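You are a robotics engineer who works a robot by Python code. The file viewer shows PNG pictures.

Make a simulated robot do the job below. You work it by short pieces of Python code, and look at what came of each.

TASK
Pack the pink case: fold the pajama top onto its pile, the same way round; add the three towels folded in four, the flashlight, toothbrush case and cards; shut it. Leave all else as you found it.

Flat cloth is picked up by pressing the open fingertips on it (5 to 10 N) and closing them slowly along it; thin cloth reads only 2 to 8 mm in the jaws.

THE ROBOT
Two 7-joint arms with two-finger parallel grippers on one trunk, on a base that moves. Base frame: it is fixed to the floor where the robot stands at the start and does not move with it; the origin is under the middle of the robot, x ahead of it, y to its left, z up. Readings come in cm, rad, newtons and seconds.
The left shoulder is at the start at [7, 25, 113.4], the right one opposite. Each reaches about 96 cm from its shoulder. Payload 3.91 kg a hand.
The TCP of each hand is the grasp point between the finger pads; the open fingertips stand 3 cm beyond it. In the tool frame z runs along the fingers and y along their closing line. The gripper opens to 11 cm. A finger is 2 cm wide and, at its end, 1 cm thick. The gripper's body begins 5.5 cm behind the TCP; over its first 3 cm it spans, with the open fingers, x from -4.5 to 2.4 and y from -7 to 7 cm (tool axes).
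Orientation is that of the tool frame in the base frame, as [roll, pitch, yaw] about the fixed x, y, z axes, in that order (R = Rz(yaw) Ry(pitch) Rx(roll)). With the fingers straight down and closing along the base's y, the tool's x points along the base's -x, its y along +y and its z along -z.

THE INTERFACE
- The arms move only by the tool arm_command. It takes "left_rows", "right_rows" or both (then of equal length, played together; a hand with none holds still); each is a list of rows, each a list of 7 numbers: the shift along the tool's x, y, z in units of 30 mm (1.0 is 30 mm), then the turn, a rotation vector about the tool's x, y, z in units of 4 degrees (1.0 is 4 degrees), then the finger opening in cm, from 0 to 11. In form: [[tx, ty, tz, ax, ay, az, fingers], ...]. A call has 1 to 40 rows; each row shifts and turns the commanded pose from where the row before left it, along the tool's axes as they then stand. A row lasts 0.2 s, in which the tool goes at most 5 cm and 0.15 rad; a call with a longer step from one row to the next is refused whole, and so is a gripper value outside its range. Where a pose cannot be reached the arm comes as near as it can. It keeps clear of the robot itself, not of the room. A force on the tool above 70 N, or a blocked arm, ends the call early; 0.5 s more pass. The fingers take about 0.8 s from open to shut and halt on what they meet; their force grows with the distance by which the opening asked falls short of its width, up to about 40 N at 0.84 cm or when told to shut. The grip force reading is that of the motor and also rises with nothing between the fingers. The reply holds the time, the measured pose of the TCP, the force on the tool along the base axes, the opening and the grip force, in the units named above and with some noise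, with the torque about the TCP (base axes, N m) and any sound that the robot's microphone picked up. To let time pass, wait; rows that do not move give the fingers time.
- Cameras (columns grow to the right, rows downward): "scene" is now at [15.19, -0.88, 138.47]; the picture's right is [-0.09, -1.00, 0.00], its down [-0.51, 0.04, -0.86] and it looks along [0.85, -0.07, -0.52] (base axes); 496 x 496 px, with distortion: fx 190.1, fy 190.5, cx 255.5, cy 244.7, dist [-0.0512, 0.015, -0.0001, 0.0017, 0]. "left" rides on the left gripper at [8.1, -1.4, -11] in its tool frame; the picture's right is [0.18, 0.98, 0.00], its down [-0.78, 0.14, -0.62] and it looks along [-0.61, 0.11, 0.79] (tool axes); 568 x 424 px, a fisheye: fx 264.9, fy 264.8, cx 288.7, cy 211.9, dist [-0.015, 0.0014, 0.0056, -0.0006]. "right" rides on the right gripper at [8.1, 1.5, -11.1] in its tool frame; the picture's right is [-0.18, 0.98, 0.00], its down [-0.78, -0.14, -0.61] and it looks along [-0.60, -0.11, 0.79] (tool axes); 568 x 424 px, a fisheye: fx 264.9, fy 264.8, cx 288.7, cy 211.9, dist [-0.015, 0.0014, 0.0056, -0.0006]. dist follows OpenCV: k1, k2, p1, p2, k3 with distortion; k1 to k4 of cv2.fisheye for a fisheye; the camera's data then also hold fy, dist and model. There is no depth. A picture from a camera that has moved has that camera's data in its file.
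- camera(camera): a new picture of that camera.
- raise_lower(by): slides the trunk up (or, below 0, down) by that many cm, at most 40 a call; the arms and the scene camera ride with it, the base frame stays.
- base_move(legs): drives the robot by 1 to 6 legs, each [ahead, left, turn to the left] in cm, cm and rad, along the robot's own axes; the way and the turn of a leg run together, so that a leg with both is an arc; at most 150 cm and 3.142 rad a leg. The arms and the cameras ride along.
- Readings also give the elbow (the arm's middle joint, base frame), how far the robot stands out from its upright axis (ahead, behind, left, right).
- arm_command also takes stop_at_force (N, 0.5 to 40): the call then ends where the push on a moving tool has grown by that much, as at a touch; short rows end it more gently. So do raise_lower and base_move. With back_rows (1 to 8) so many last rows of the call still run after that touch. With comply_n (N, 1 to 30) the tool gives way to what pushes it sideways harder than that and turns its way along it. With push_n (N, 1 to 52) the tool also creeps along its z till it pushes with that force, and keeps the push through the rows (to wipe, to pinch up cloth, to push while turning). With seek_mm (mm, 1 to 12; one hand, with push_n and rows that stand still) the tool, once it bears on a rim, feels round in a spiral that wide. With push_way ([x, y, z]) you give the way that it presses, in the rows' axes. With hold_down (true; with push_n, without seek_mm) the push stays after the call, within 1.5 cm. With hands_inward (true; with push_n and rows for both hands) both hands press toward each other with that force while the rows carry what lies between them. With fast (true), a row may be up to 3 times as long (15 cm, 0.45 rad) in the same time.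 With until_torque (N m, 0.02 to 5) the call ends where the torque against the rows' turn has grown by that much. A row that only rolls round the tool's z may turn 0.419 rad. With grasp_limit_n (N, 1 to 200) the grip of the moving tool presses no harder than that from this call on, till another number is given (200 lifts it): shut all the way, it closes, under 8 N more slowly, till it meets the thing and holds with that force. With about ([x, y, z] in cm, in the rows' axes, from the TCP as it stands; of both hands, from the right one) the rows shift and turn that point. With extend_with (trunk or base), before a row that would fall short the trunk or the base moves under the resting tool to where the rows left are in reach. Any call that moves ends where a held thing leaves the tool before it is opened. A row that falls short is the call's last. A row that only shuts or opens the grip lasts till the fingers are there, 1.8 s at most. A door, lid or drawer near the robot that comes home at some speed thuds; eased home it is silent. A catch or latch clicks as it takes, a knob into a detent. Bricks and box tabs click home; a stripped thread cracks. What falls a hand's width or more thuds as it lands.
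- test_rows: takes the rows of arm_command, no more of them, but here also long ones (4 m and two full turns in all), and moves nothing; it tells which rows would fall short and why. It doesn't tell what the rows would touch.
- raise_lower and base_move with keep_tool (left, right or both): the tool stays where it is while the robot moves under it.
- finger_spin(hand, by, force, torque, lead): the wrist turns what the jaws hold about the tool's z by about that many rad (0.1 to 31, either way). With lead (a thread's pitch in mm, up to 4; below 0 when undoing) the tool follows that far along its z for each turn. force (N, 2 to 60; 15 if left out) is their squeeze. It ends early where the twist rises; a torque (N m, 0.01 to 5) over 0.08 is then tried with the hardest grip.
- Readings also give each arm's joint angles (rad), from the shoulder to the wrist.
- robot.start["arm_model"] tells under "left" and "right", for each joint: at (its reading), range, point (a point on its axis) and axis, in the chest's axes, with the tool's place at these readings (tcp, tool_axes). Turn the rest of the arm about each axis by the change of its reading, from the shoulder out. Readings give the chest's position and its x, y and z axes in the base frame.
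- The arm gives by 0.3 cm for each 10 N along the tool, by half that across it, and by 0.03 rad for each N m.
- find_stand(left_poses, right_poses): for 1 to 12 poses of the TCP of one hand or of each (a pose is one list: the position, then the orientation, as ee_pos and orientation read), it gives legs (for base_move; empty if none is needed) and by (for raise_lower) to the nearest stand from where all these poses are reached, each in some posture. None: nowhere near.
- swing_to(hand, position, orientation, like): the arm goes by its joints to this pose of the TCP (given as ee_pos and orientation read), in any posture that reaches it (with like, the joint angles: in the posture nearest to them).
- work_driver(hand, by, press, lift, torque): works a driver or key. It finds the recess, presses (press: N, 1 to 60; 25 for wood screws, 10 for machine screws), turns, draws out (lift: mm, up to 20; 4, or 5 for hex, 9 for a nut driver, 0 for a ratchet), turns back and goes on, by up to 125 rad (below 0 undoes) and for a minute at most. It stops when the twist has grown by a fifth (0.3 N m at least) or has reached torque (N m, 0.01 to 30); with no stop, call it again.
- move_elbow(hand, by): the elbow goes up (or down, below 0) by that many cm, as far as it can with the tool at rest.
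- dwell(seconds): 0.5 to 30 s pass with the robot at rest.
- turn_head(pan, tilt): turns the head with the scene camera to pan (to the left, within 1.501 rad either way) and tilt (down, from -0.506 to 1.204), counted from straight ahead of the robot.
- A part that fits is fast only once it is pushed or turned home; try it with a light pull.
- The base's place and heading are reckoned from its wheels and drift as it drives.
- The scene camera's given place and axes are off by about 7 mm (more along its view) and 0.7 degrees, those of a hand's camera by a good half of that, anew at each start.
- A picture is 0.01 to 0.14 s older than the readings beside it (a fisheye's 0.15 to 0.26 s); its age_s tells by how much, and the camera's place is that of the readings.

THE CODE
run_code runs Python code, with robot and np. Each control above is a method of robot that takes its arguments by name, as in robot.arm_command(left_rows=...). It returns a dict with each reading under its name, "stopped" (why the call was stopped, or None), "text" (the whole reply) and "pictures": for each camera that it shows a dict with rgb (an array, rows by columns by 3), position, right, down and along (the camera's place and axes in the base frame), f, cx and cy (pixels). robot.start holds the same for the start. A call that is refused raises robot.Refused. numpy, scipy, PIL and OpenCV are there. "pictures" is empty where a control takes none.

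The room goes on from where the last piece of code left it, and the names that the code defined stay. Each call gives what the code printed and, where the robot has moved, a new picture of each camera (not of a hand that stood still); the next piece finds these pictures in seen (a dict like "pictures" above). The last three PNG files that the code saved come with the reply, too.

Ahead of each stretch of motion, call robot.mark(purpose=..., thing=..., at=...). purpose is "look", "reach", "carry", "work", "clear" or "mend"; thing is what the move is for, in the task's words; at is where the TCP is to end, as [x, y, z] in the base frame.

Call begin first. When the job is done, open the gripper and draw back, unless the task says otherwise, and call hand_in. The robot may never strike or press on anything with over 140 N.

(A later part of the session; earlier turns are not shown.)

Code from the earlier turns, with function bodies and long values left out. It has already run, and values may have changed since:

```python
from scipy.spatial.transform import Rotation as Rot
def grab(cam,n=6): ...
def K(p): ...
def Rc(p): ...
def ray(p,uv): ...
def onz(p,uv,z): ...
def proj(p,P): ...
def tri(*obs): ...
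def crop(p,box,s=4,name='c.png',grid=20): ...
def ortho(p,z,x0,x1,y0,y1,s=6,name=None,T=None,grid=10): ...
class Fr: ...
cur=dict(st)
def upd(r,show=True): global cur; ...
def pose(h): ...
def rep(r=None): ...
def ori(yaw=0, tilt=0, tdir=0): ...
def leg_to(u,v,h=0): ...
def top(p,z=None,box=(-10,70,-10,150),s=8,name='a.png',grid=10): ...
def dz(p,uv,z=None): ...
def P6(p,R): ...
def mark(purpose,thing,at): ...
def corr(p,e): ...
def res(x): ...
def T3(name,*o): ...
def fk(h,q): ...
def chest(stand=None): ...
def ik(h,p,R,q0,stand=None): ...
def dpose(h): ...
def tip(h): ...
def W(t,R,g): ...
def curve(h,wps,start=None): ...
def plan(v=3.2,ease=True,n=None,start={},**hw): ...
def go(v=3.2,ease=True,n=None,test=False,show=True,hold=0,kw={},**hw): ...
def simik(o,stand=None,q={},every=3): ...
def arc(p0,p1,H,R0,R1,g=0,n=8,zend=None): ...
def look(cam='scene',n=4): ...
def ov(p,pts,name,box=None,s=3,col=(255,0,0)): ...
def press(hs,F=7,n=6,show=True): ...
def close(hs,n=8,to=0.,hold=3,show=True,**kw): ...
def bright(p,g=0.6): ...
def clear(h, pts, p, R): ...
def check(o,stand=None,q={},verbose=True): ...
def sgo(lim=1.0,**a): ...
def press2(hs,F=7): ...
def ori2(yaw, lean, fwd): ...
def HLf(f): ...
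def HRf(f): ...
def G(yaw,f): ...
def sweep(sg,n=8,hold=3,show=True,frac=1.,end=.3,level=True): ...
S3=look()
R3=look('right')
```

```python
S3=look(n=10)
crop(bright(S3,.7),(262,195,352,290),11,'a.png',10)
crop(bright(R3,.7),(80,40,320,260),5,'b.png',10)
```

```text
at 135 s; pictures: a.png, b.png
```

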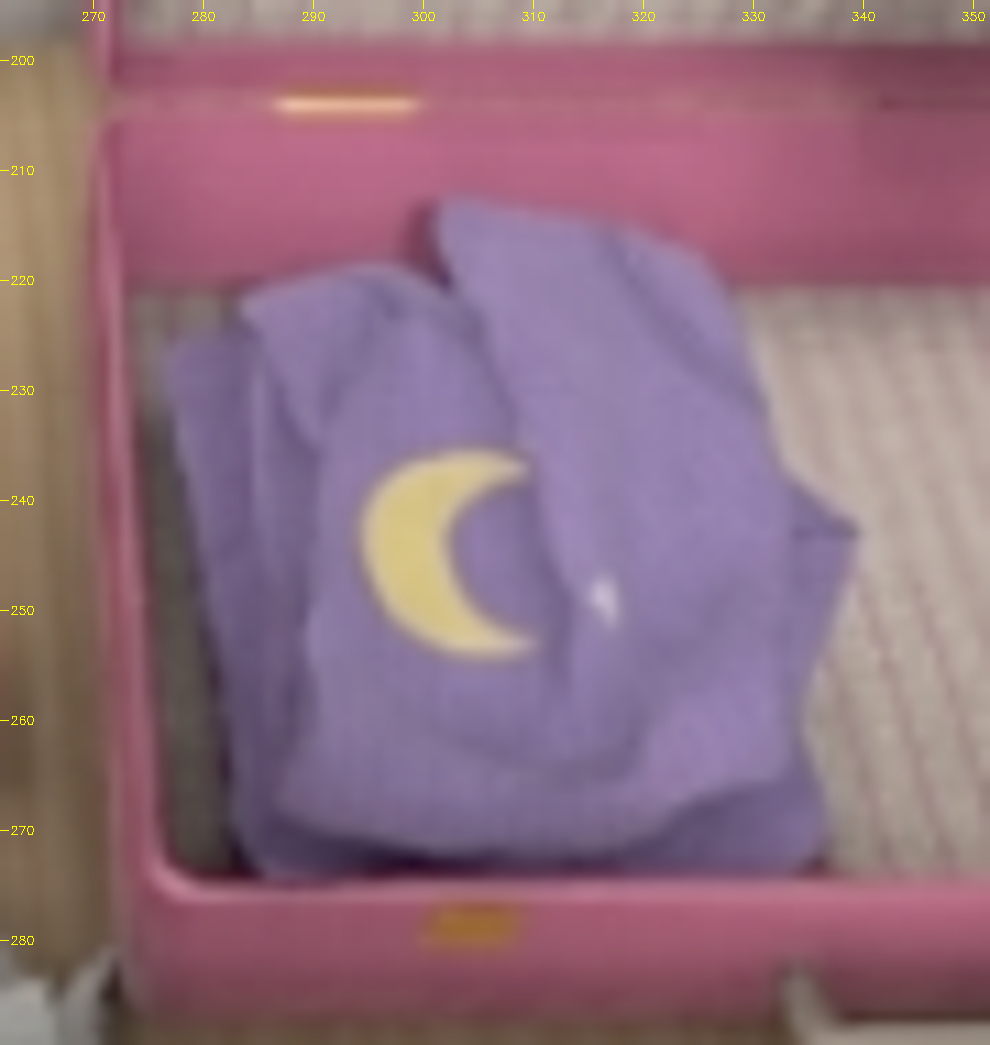

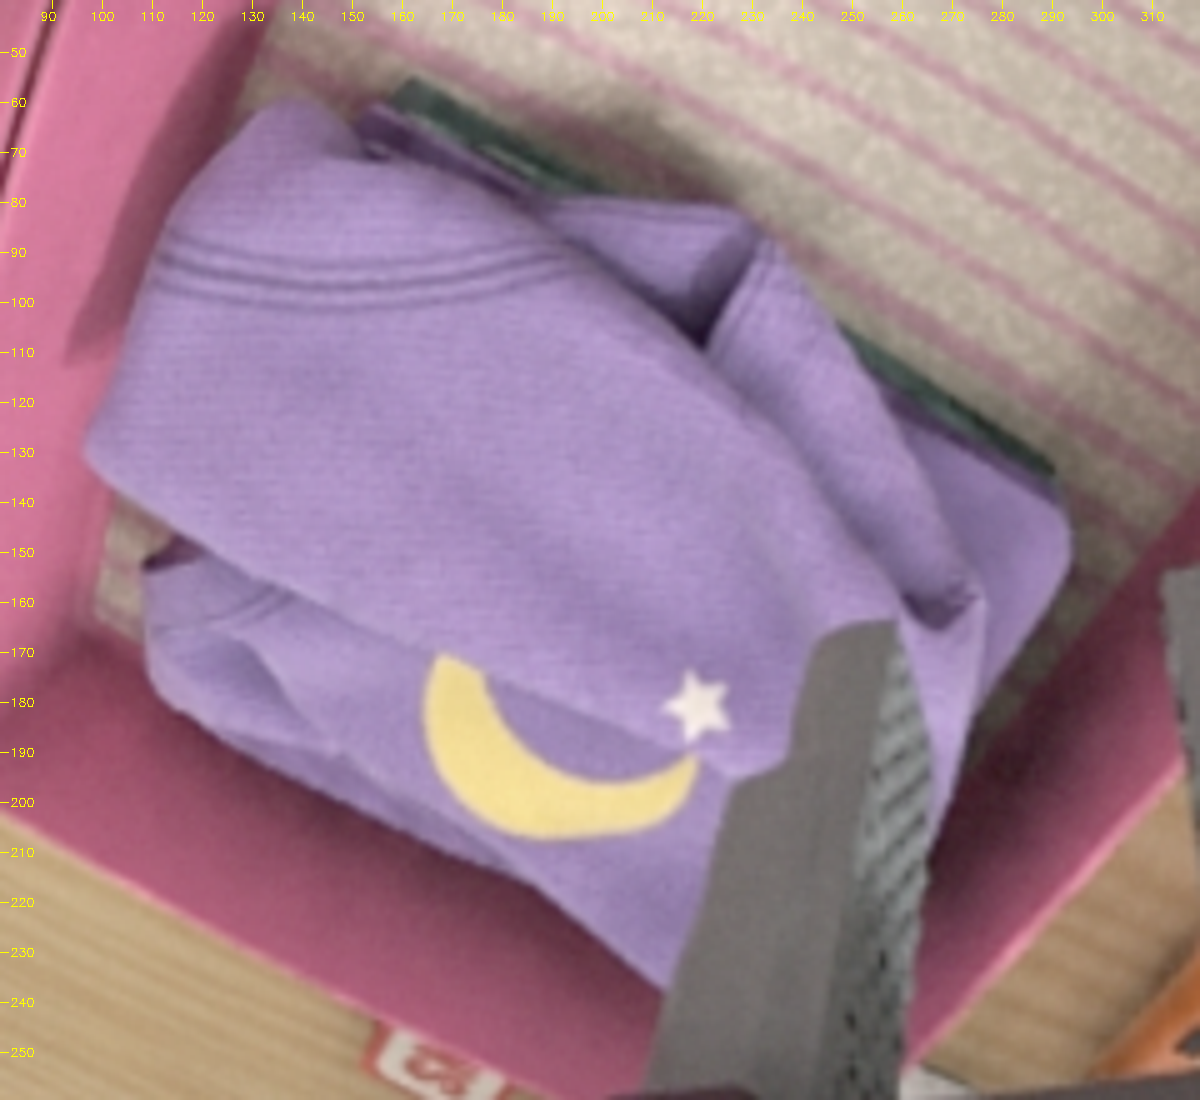

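```python
T3('ridge far',(S3,(302,213.3)),(R3,(96.5,129)))
T3('star',(S3,(316.3,248.7)),(R3,(219,180.5)))
T3('moon top tip~',(S3,(309,237)),(R3,(172,172)))
T3('moon low tip',(S3,(310,253)),(R3,(218.5,191)))
T3('seam top',(S3,(317,215.5)),(R3,(112,93)))
T3('hem tuck',(S3,(339.5,243)),(R3,(230,84)))
T3('fold R',(S3,(333,265)),(R3,(276,160)))
T3('R shoulder',(S3,(325,219)),(R3,(136,60)))
T3('L shoulder',(S3,(283.5,222)),(R3,(110,175)))
print('case',dz(S3,[(276,275),(271.5,204)],96), dz(R3,[(66,188),(210,262)],96))
```

```text
ridge far [47.61 37.52 93.82] [0.46, 0.46]
star [29.5 35.3 94.4] [0.19, 0.19]
moon top tip~ [34.99 37.13 94.53] [0.57, 0.57]
moon low tip [28.63 37.48 93.21] [0.34, 0.34]
seam top [46.49 31.65 93.9 ] [0.61, 0.61]
hem tuck [34.12 24.86 91.5 ] [0.37, 0.37]
fold R [24.41 29.99 92.05] [0.41, 0.41]
R shoulder [46.34 27.62 91.54] [0.3, 0.3]
L shoulder [44.57 45.17 91.96] [0.49, 0.49]
case [[18.55 50.28 96.  ]
 [50.07 49.89 96.  ]] [[50.93 48.81 96.  ]
 [24.92 48.3  96.  ]]
at 135 s; pictures: none, as the robot has not moved
```

```python
mark('mend','pajama top',[42.5,35.5,96])
Q0=ori2(0,0,10)
sgo(v=3.6,right=[W([30,27,108],G(-150,2),4),W([35,31,106],G(-70,6),5),W([41,35,101],ori2(-8,0,10),5.4),W([43,35.6,97],Q0,5.4)])
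S3=look();R3=look('right')
crop(bright(R3,.7),(100,20,480,260),3.3,'b.png',20)
```

```text
right {'lid': (5.7, 35)} ikerr 0.0 end q [ 1.44  0.75 -1.66  1.69 -1.83  1.31 -2.16] el [ 16.   7. 125.]
arm gap 47.7 at 35
t=142.7 stopped=None
 l uvz=[ 40.79  83.47 107.93] z=[ 0.05 -0.17 -0.98] y=[1.   0.01 0.05] F=[ 0.04 -0.09  0.2 ] w=2.92 g=0.0 q=[ 1.64  0.87 -1.72  1.7   1.68 -1.31 -0.76] el=[ 13. 112. 130.]
 r uvz=[ 42.48  35.71 100.05] z=[ 0.17 -0.01 -0.98] y=[ 0.    1.   -0.01] F=[ 0.01 -0.32 -0.2 ] w=5.27 g=0.1 q=[ 1.44  0.76 -1.64  1.7  -1.84  1.33 -2.15] el=[ 16.   7. 125.]
 base uv=[-21.06  57.77] h=0.005 chestz=128.8 out=[67.0, 29.0, 62.0, 58.0]
 > right joints allow a turn about the tool's z of: [5.585, -0.873] | stops so far: 1
at 143 s; pictures: scene, right, b.png
```

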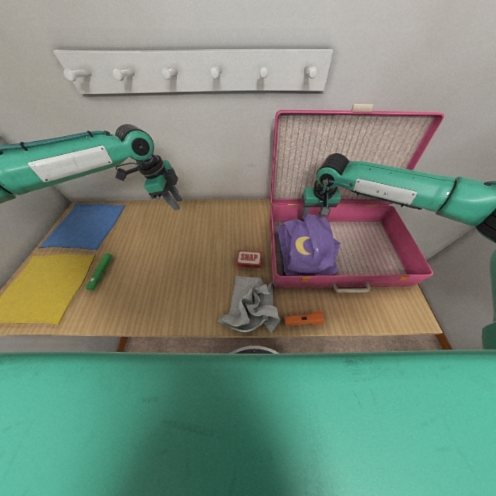

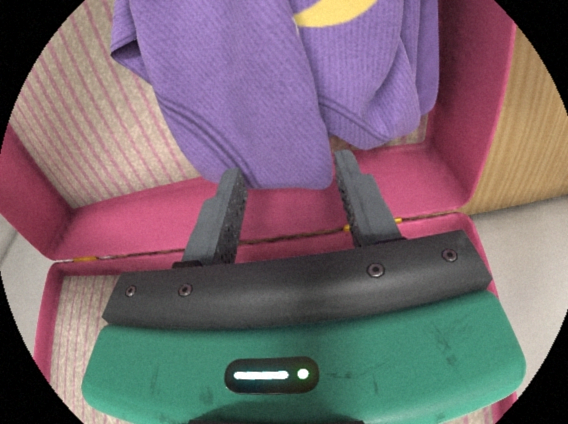

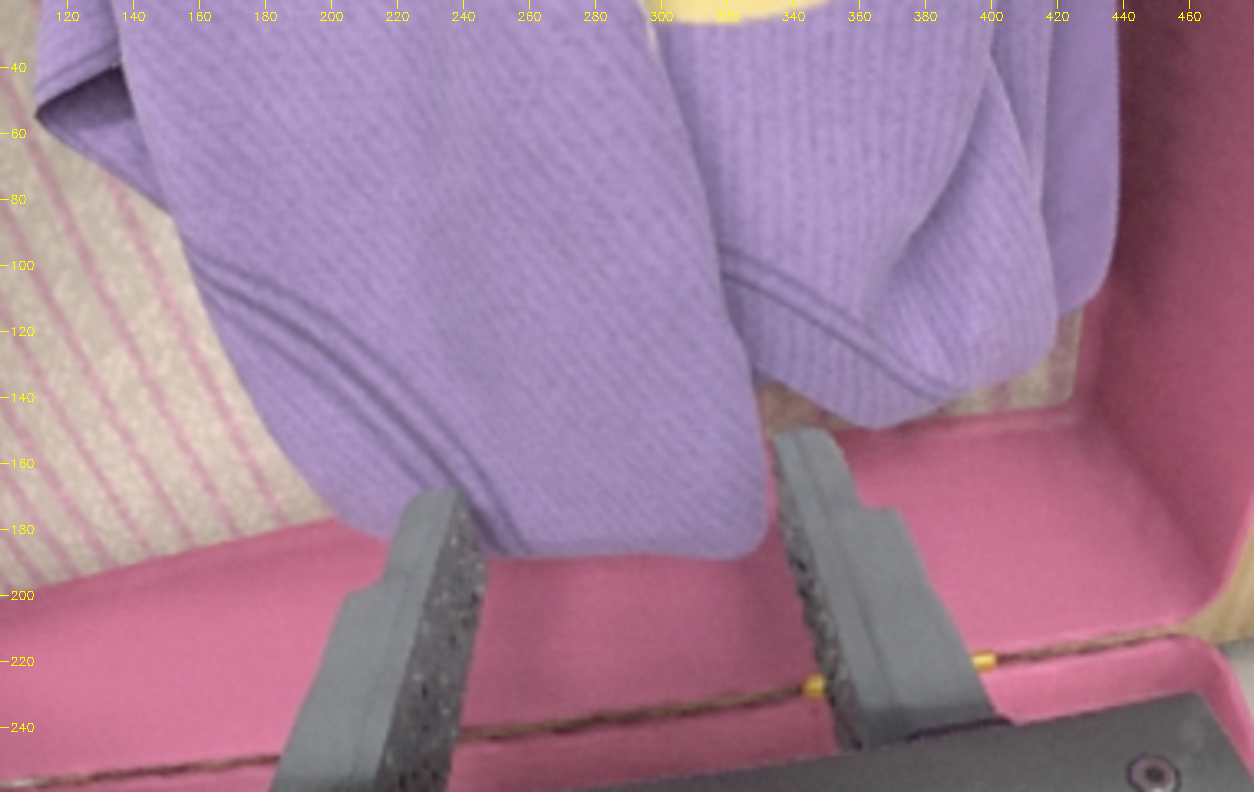

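```python
T3('ridge far',(S3,(302,213.3)),(R3,(329,183)))
for z in (93,94): print(z,dz(R3,[(330,160),(320,110),(308,60),(296,20)],z))
for z in (91.5,92.5): print('collar pt',z,dz(R3,[(365,149),(418,125)],z))
print('scene collar',dz(S3,[(295,218.5),(283.5,222)],92))
```

```text
ridge far [45.5  38.19 95.38] [0.07, 0.07]
93 [[45.22 38.61 93.  ]
 [40.82 38.34 93.  ]
 [37.17 38.07 93.  ]
 [34.5  37.8  93.  ]]
94 [[44.45 38.53 94.  ]
 [40.32 38.27 94.  ]
 [36.89 38.02 94.  ]
 [34.38 37.77 94.  ]]
collar pt 91.5 [[45.72 41.78 91.5 ]
 [43.86 46.46 91.5 ]]
collar pt 92.5 [[44.99 41.53 92.5 ]
 [43.23 45.94 92.5 ]]
scene collar [[45.94 40.33 92.  ]
 [44.03 45.24 92.  ]]
at 143 s; pictures: none, as the robot has not moved
```

```python
go(v=1.5,right=[W([43.2,37.1,95.5],Q0,4.0),W([43.2,37.1,92.3],Q0,4.0)],kw=dict(stop_at_force=4),show=False)
print(tip('right'),cur['right_wrist_force'])
R3=look('right'); crop(bright(R3,.7),(100,20,480,260),3.3,'a.png',20)
sweep({'right':-1},n=6,frac=.6)
R3=look('right'); crop(bright(R3,.7),(100,20,480,260),3.3,'b.png',20)
```

```text
[43.25 37.12 92.39] [0.1, -0.6, 2.0]
t=147.1 stopped=None
 l uvz=[ 40.79  83.49 107.93] z=[ 0.05 -0.17 -0.98] y=[1.   0.01 0.05] F=[-0.02 -0.22  0.1 ] w=2.92 g=0.1 q=[ 1.64  0.87 -1.72  1.7   1.68 -1.31 -0.76] el=[ 13. 112. 130.]
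 r uvz=[42.73 36.05 95.31] z=[ 0.18  0.01 -0.98] y=[-0.01  1.    0.01] F=[0.17 0.39 1.8 ] w=0.46 g=39.9 q=[ 1.36  0.73 -1.66  1.66 -1.9   1.25 -2.16] el=[ 16.   8. 122.]
 base uv=[-21.06  57.77] h=0.005 chestz=128.8 out=[67.0, 29.0, 62.0, 58.0]
 > right joints allow a turn about the tool's z of: [5.76, -0.873] | stops so far: 1
at 147 s; pictures: scene, right, a.png, b.png
```

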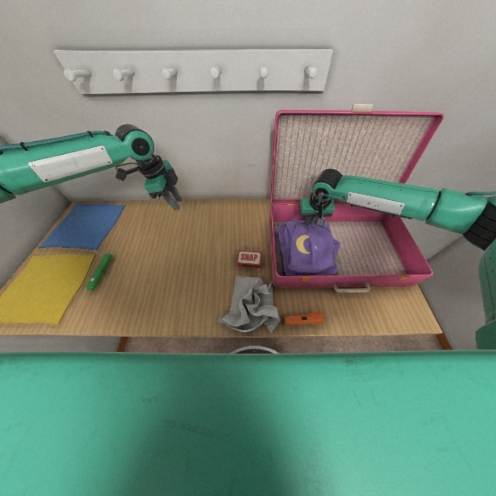

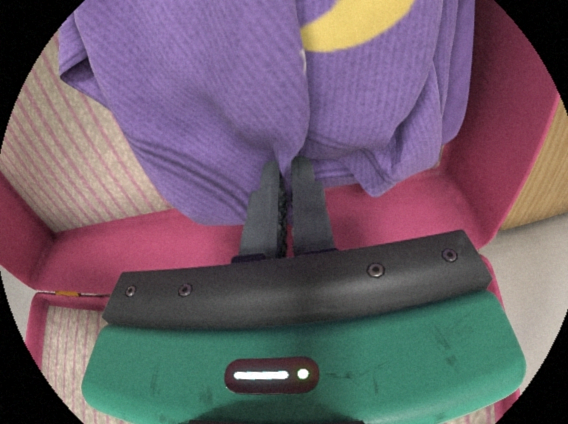

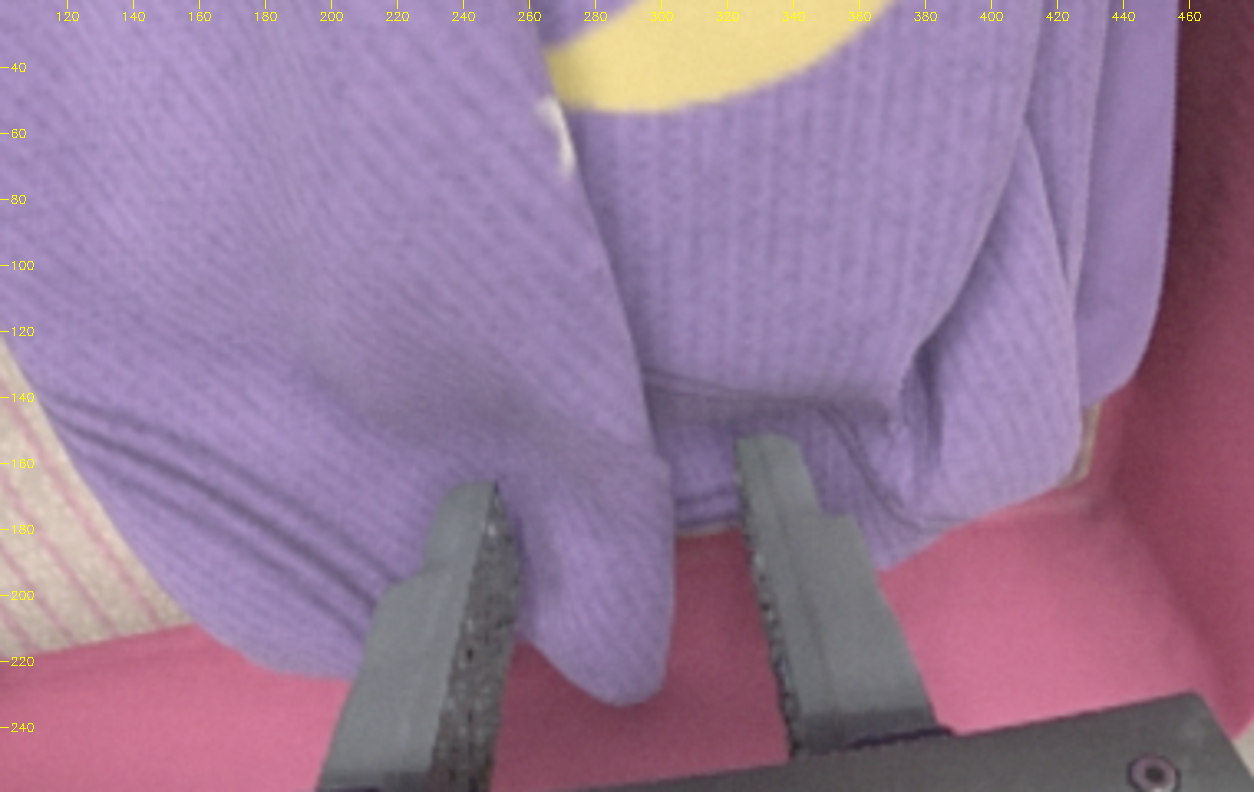

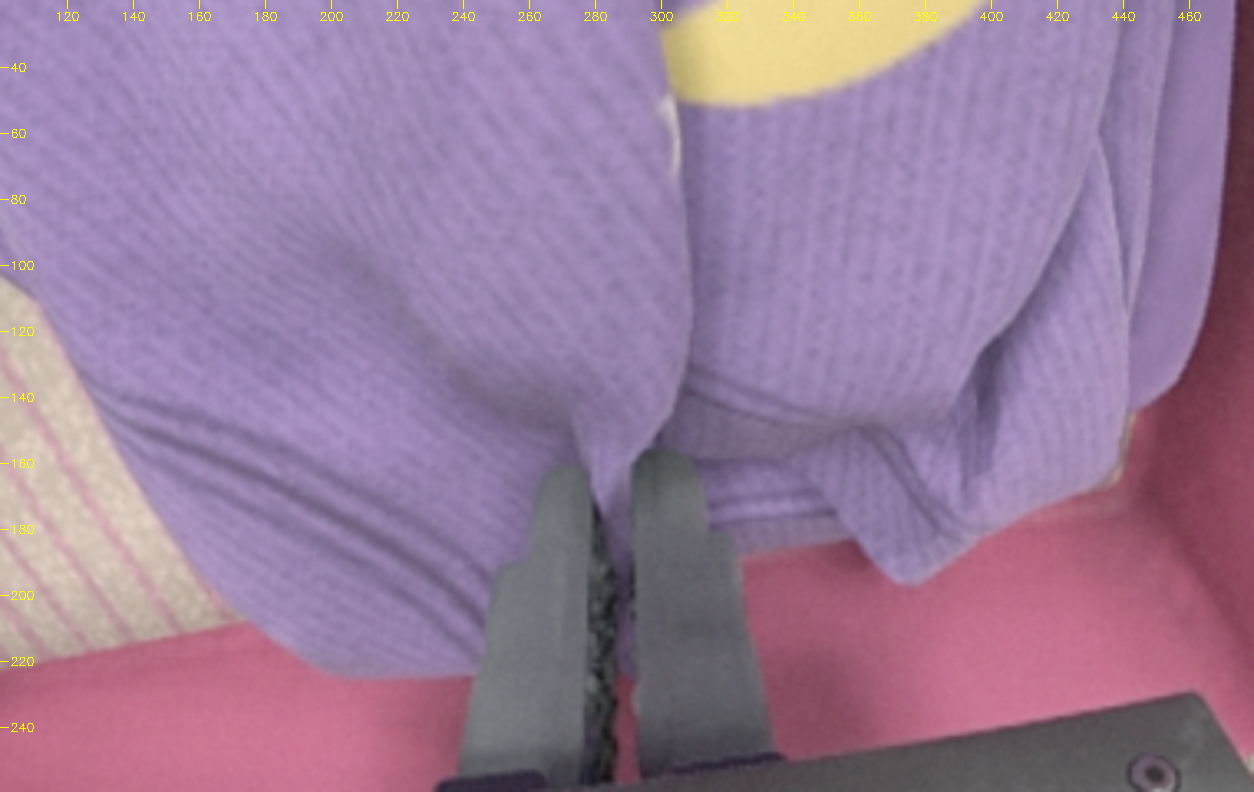

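```python
def Q(yaw,lean,f=10): return Rot.from_euler('z',yaw,degrees=True).as_matrix()@ori2(0,lean,f)
sgo(v=1.6,right=[W([43,35,96],Q(-4,10),0),W([42.8,32.5,97.5],Q(-10,25),0),W([42.6,30.5,96.5],Q(-15,38),0)])
S3=look();R3=look('right')
crop(bright(S3,.7),(262,195,352,290),11,'a.png',10)
crop(bright(R3,.7),(100,0,500,260),3.2,'b.png',20)
```

```text
right {'rim': (2.1, 15), 'lid': (4.2, 0)} ikerr 0.0 end q [ 1.16  1.07 -1.41  1.68 -1.38  0.8  -2.52] el [  5.  -1. 121.]
arm gap 47.6 at 0
t=151.2 stopped=None
 l uvz=[ 40.8   83.4  107.94] z=[ 0.05 -0.17 -0.98] y=[1.   0.01 0.05] F=[-0.12 -0.26  0.2 ] w=2.92 g=0.0 q=[ 1.64  0.87 -1.71  1.7   1.69 -1.31 -0.76] el=[ 13. 112. 130.]
 r uvz=[41.61 28.83 98.75] z=[ 0.29  0.56 -0.78] y=[0.1  0.79 0.61] F=[ 0.11 -0.28  0.1 ] w=0.44 g=39.9 q=[ 1.17  1.08 -1.43  1.7  -1.39  0.8  -2.5 ] el=[  5.  -2. 121.]
 base uv=[-21.06  57.77] h=0.005 chestz=128.7 out=[67.0, 29.0, 62.0, 67.0]
 > right joints allow a turn about the tool's z of: [5.585, -0.524] | stops so far: 1
at 151 s; pictures: scene, right, a.png, b.png
```

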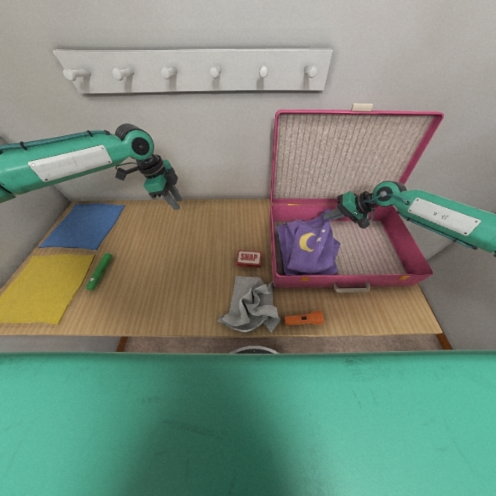

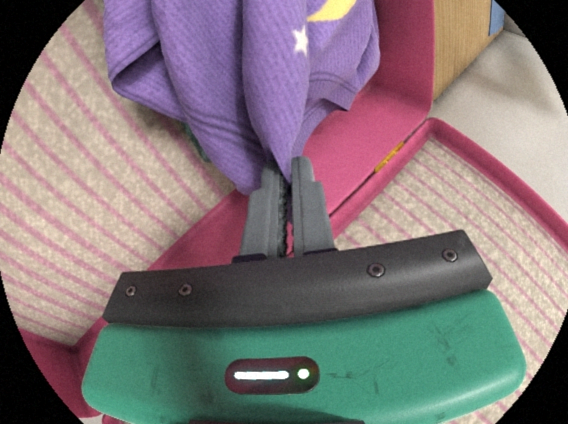

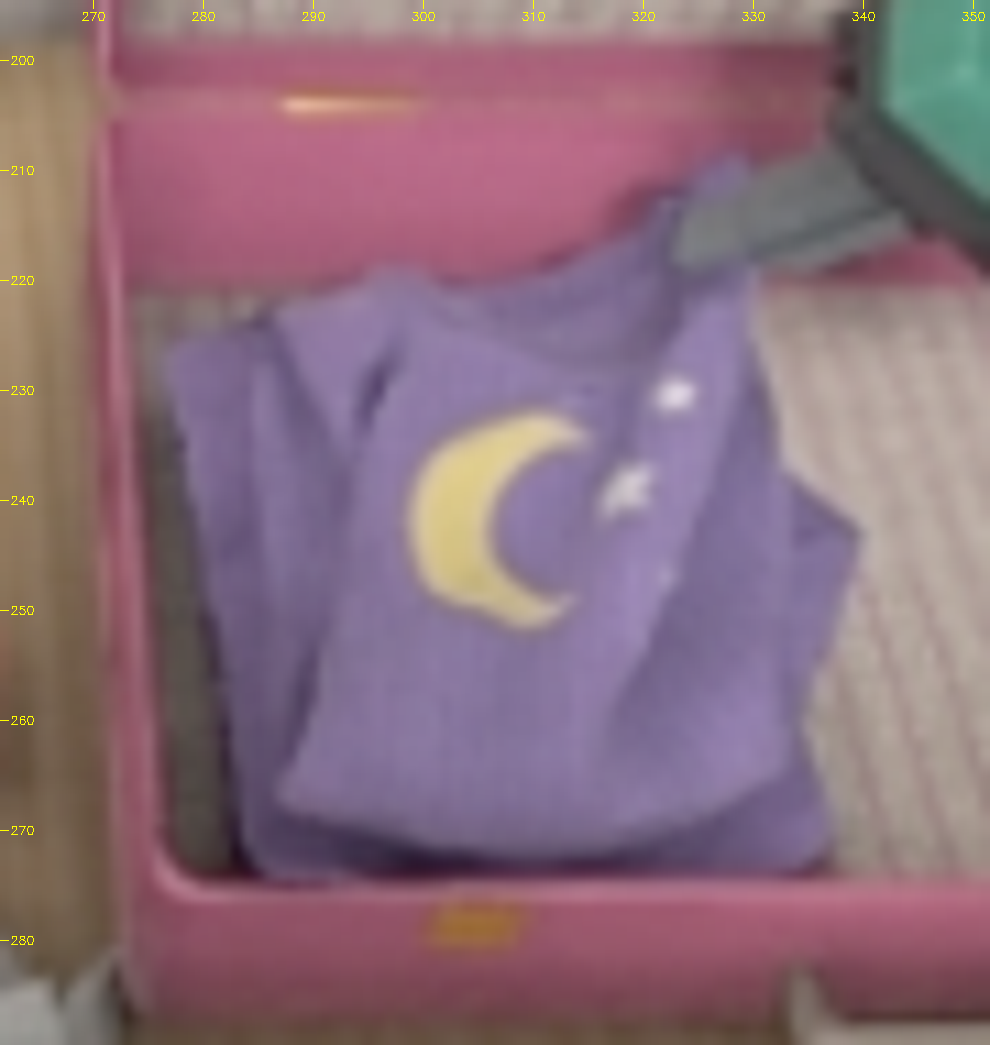

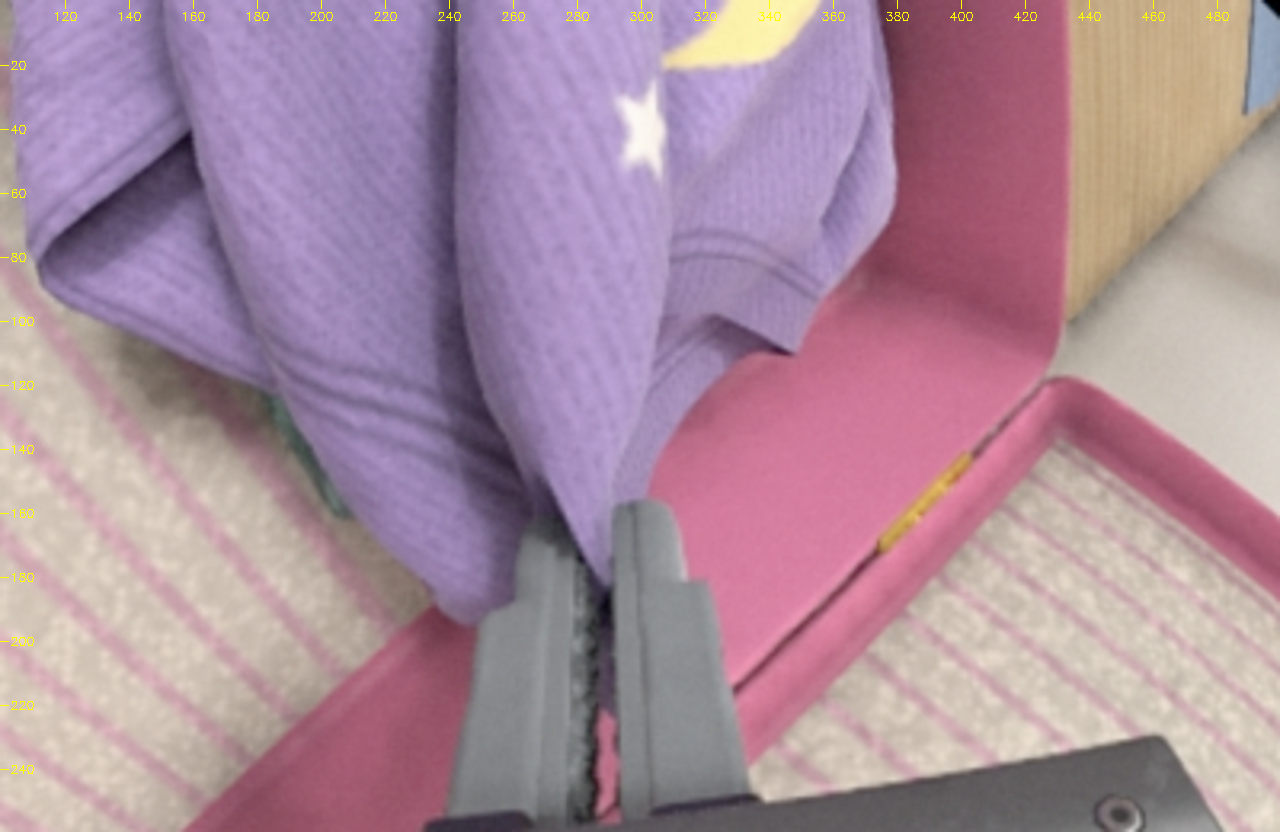

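```python
def handpts(h,t,R):
    hp=[[x,y,z] for x in(-4.5,2.6) for y in(-7.5,7.5) for z in(-5.5,-11)]+[[x,y*(1 if h=='right' else -1),z] for x in(6,10.8) for y in(-1,4) for z in(-8.5,-13)]
    return np.array(hp)@R.T+np.array(t)-3*R[:,2]
hp=handpts('right',[42,30.5,93.4],Q(-18,42)); print(hp[hp[:,2]<98])
sgo(lim=-3,v=1.4,right=[W([42,30.5,93.4],Q(-18,42),0)],show=False)
close(['right'],n=2,to=2.0,hold=1,show=False)
mark('clear','pajama top',[32,22,108])
sgo(lim=-3,v=2.4,right=[W([40.8,27.5,95.3],Q(-18,42),2.2),W([38,25,100],Q(-15,28),2.2),W([33,25,105],Q(-15,12),1.2)])
S3=look();R3=look('right')
crop(bright(S3,.7),(262,195,352,290),11,'a.png',10)
_=top(bright(R3),92.5,box=(10,55,15,60),s=22,name='b.png',grid=5)
```

```text
[[42.52 18.49 95.46]
 [35.87 20.65 94.23]]
right {'desk': (7.9, 5), 'rim': (-1.8, 5), 'lid': (6.3, 0)} ikerr 0.0 end q [ 1.08  1.08 -1.42  1.67 -1.33  0.68 -2.57] el [  4.  -2. 119.]
arm gap 50.0 at 0
right {'rim': (-1.7, 0), 'lid': (6.3, 0)} ikerr 0.0 end q [ 1.39  1.22 -1.42  2.04 -1.69  1.31 -2.07] el [  1.  -4. 126.]
arm gap 50.0 at 11
t=156.7 stopped=None
 l uvz=[ 40.79  83.39 107.95] z=[ 0.05 -0.17 -0.98] y=[1.   0.01 0.05] F=[ 0.04 -0.09  0.3 ] w=2.92 g=0.1 q=[ 1.64  0.87 -1.71  1.7   1.68 -1.31 -0.76] el=[ 13. 112. 130.]
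 r uvz=[ 32.32  24.48 107.86] z=[ 0.23  0.16 -0.96] y=[0.22 0.95 0.21] F=[ 0.01 -0.32  0.  ] w=1.33 g=0.0 q=[ 1.4   1.23 -1.43  2.06 -1.7   1.3  -2.06] el=[  1.  -4. 126.]
 base uv=[-21.06  57.77] h=0.005 chestz=128.7 out=[67.0, 29.0, 62.0, 70.0]
 > right joints allow a turn about the tool's z of: [5.061, -0.873] | stops so far: 1
at 157 s; pictures: scene, right, a.png, b.png
```

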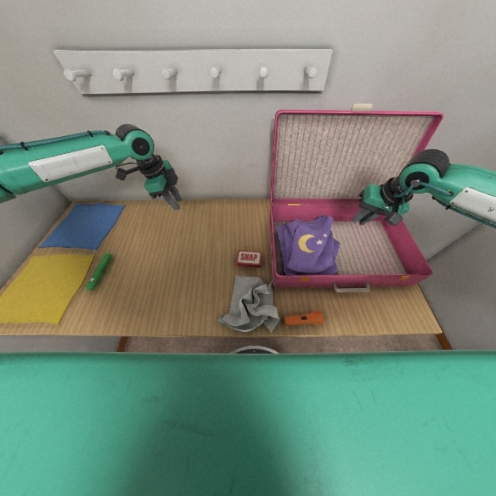

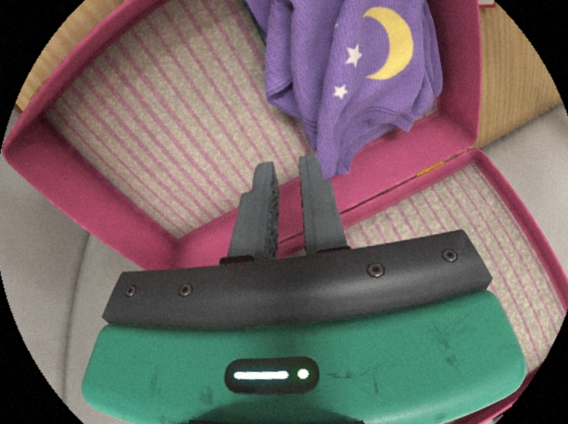

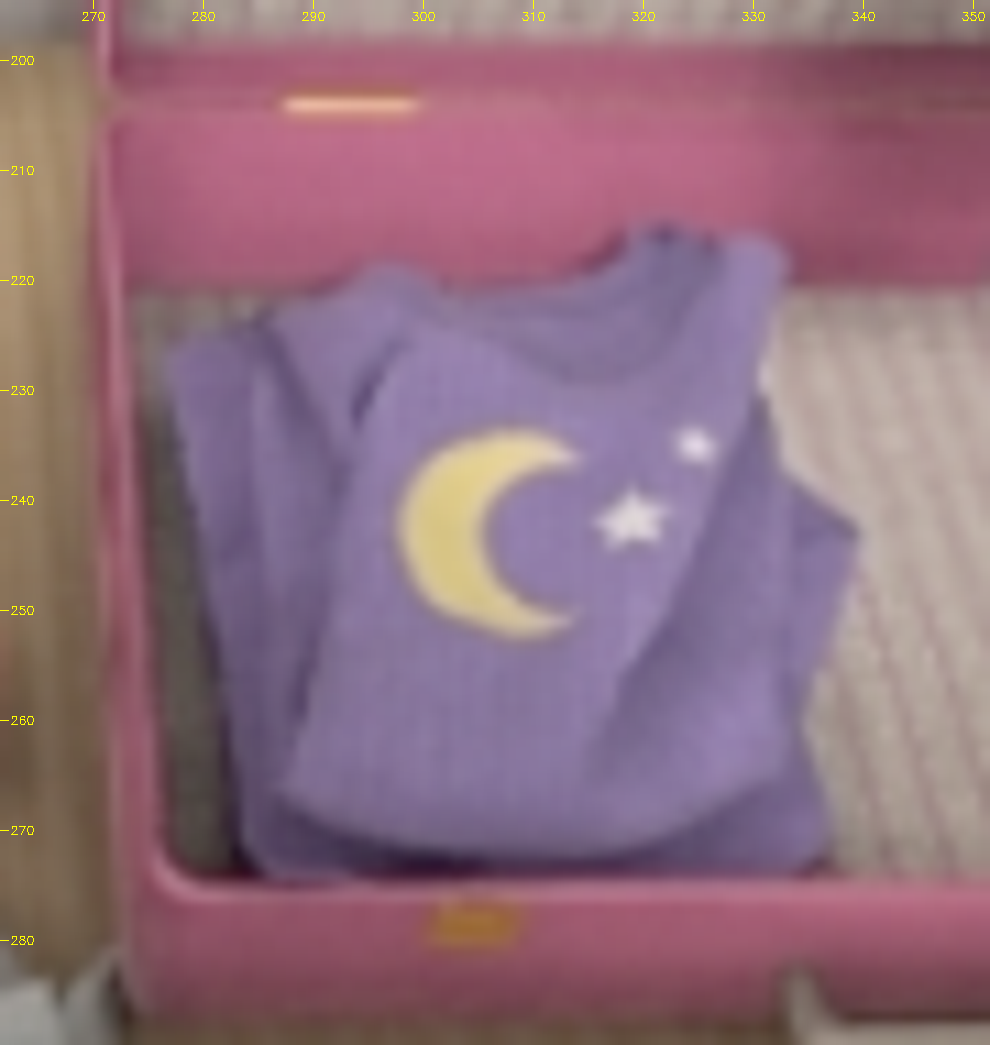

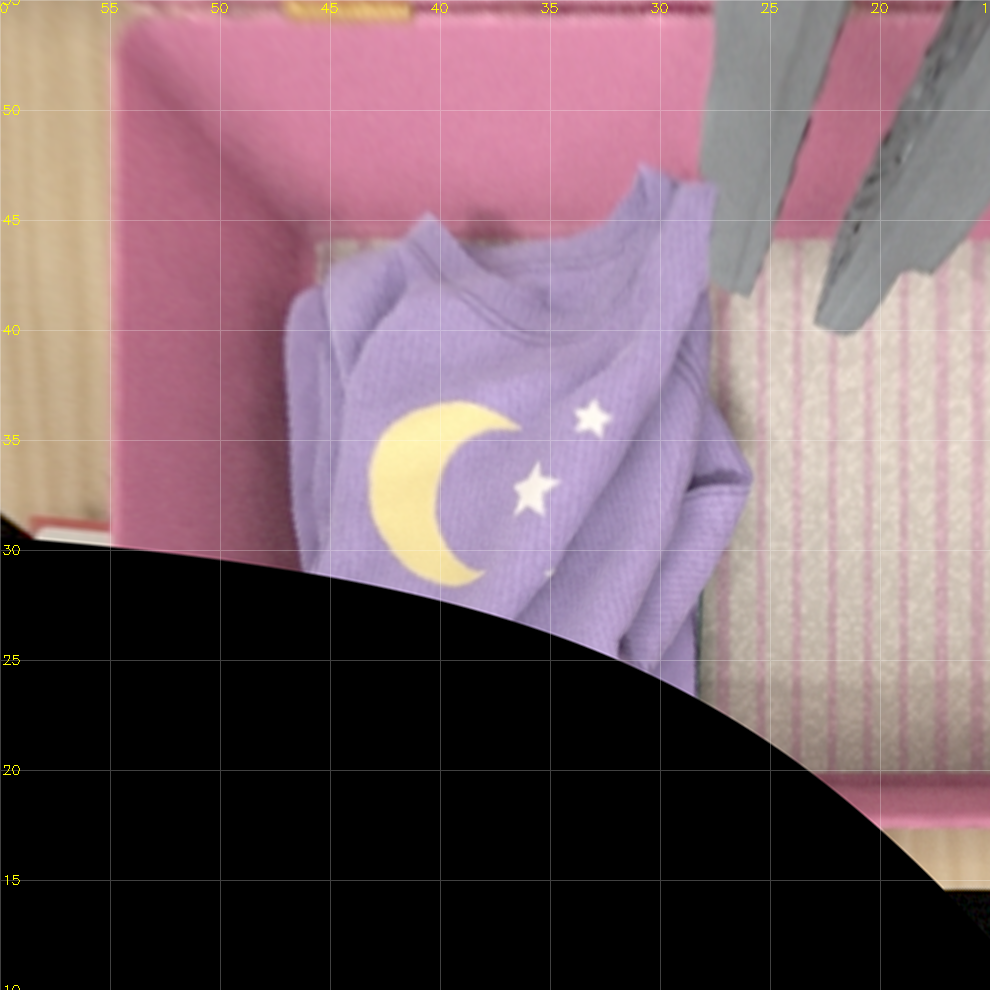

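```python
T3('big star',(S3,(319,241.7)),(R3,(354,56)))
T3('small star',(S3,(324.7,235)),(R3,(341,92)))
mark('mend','pajama top',[31.5,44,95])
PL=ori2(-90,-20,0); PR=ori2(-90,35,0)
sgo(left=[W([36,62,104],ori2(-90,-15,0),5),W([32,46,101],PL,5),W([31.5,42.8,96],PL,5)],
    right=[W([32,28,103],ori2(-45,20,5),4),W([31.5,34,100],PR,5),W([31,37.3,96.5],PR,5)])
S3=look();R3=look('right');L3=look('left')
crop(bright(L3,.7),(100,40,500,280),3.2,'a.png',20)
crop(bright(R3,.7),(100,40,500,280),3.2,'b.png',20)
```

```text
big star [31.28 34.41 95.98] [0.04, 0.04]
small star [33.8  32.01 96.55] [0.05, 0.05]
left {'rim': (7.1, 19)} ikerr 0.0 end q [ 1.46  0.13 -1.75  1.57  1.5  -1.03 -0.13] el [ 25.  86. 124.]
right {'rim': (4.9, 19)} ikerr 0.0 end q [ 1.2   1.07 -1.48  1.91 -1.34  0.97 -0.91] el [  6.  -1. 121.]
arm gap 8.3 at 19
t=161.6 stopped=None
 l uvz=[31.5  43.99 98.77] z=[ 0.   -0.34 -0.94] y=[ 1. -0.  0.] F=[-0.02 -0.22  0.2 ] w=5.13 g=0.0 q=[ 1.46  0.14 -1.75  1.59  1.49 -1.03 -0.12] el=[ 25.  87. 124.]
 r uvz=[30.9  35.5  98.98] z=[-0.01  0.58 -0.82] y=[ 1.   -0.   -0.01] F=[-0.14 -0.48  0.  ] w=4.85 g=0.1 q=[ 1.2   1.08 -1.49  1.92 -1.34  0.97 -0.9 ] el=[  5.  -1. 122.]
 base uv=[-21.06  57.77] h=0.005 chestz=128.8 out=[58.0, 29.0, 35.0, 67.0]
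 > left joints allow a turn about the tool's z of: [2.793, -3.142] | right joints allow a turn about the tool's z of: [4.014, -2.094] | stops so far: 1
at 162 s; pictures: scene, right, left, a.png, b.png
```

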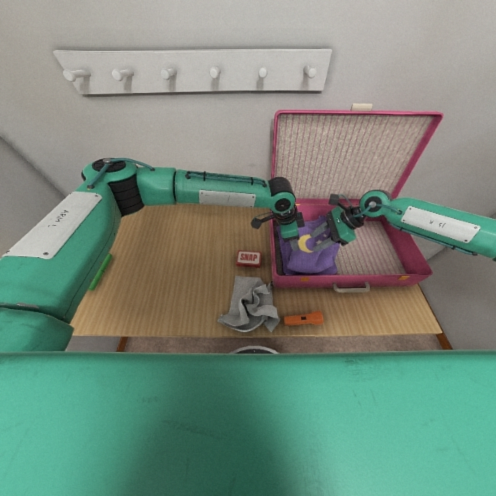

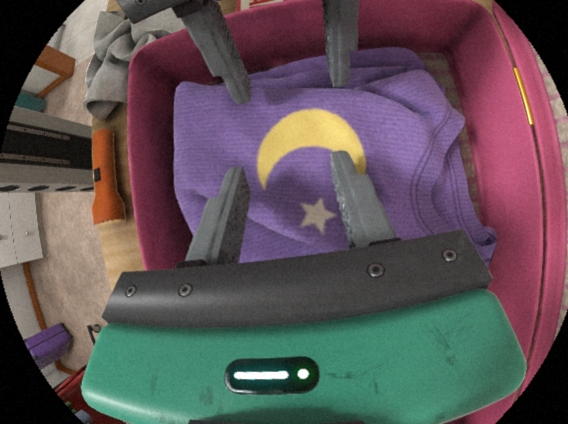

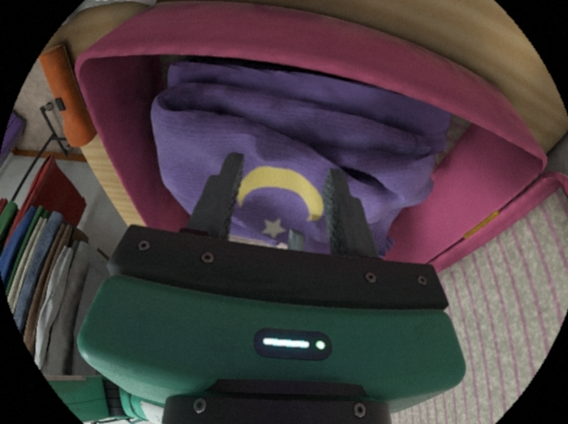

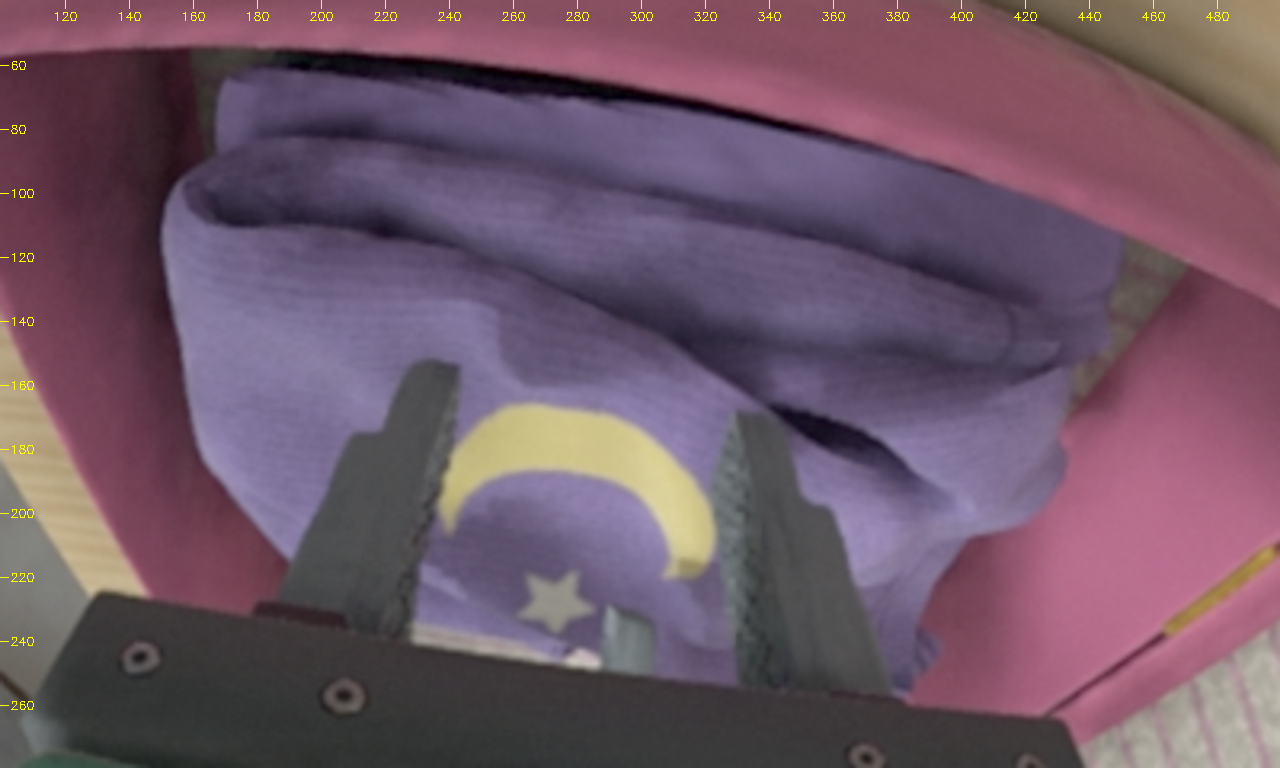

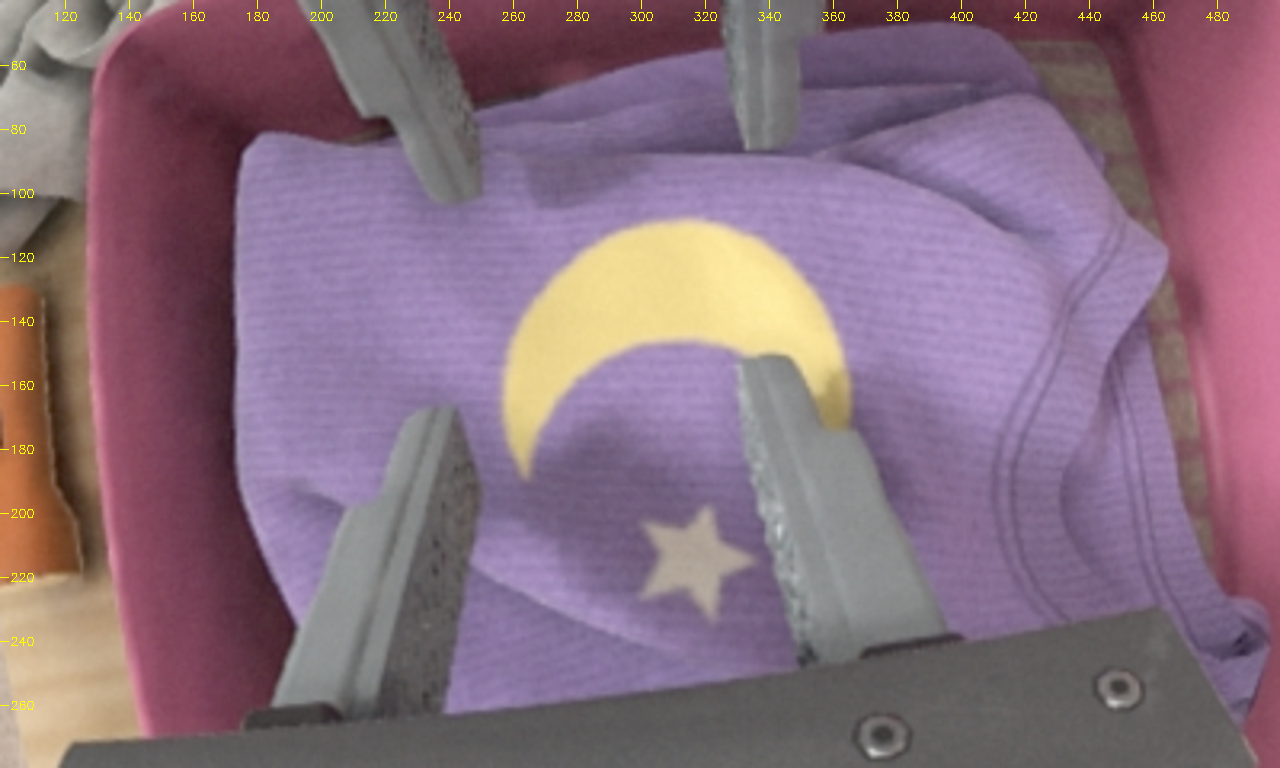

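```python
mark('mend','pajama top',[31,28,94.5])
r=go(v=1.2,left=[W([31.5,41.2,95.2],PL,5),W([31.5,41.3,93.2],PL,5),W([31.5,43,92.4],PL,5),W([31.5,44.3,92],PL,5)],
    right=[W([31,35.9,96],PR,5),W([31,35.6,93.4],PR,5),W([31,33,92.7],PR,5),W([31,30,92.3],PR,5)],kw=dict(stop_at_force=10))
S3=look();R3=look('right');L3=look('left')
crop(bright(L3,.7),(100,40,500,280),3.2,'a.png',20)
crop(bright(R3,.7),(100,20,500,280),3.2,'b.png',20)
```

```text
t=166.2 stopped=None
 l uvz=[31.56 45.22 94.84] z=[ 0.   -0.34 -0.94] y=[ 1.  0. -0.] F=[ 0.36 -0.93  1.8 ] w=5.01 g=0.0 q=[ 1.41  0.16 -1.78  1.58  1.45 -0.99 -0.14] el=[ 25.  87. 122.]
 r uvz=[30.99 28.31 94.86] z=[ 0.01  0.58 -0.82] y=[ 1.   -0.    0.01] F=[-0.14  1.77  3.5 ] w=4.85 g=0.0 q=[ 1.11  1.17 -1.47  1.82 -1.26  0.96 -1.15] el=[  2.  -3. 121.]
 base uv=[-21.06  57.77] h=0.005 chestz=128.7 out=[58.0, 29.0, 36.0, 69.0]
 > left joints allow a turn about the tool's z of: [2.793, -3.142] | right joints allow a turn about the tool's z of: [4.189, -1.745] | stops so far: 1
at 168 s; pictures: scene, right, left, a.png, b.png
```

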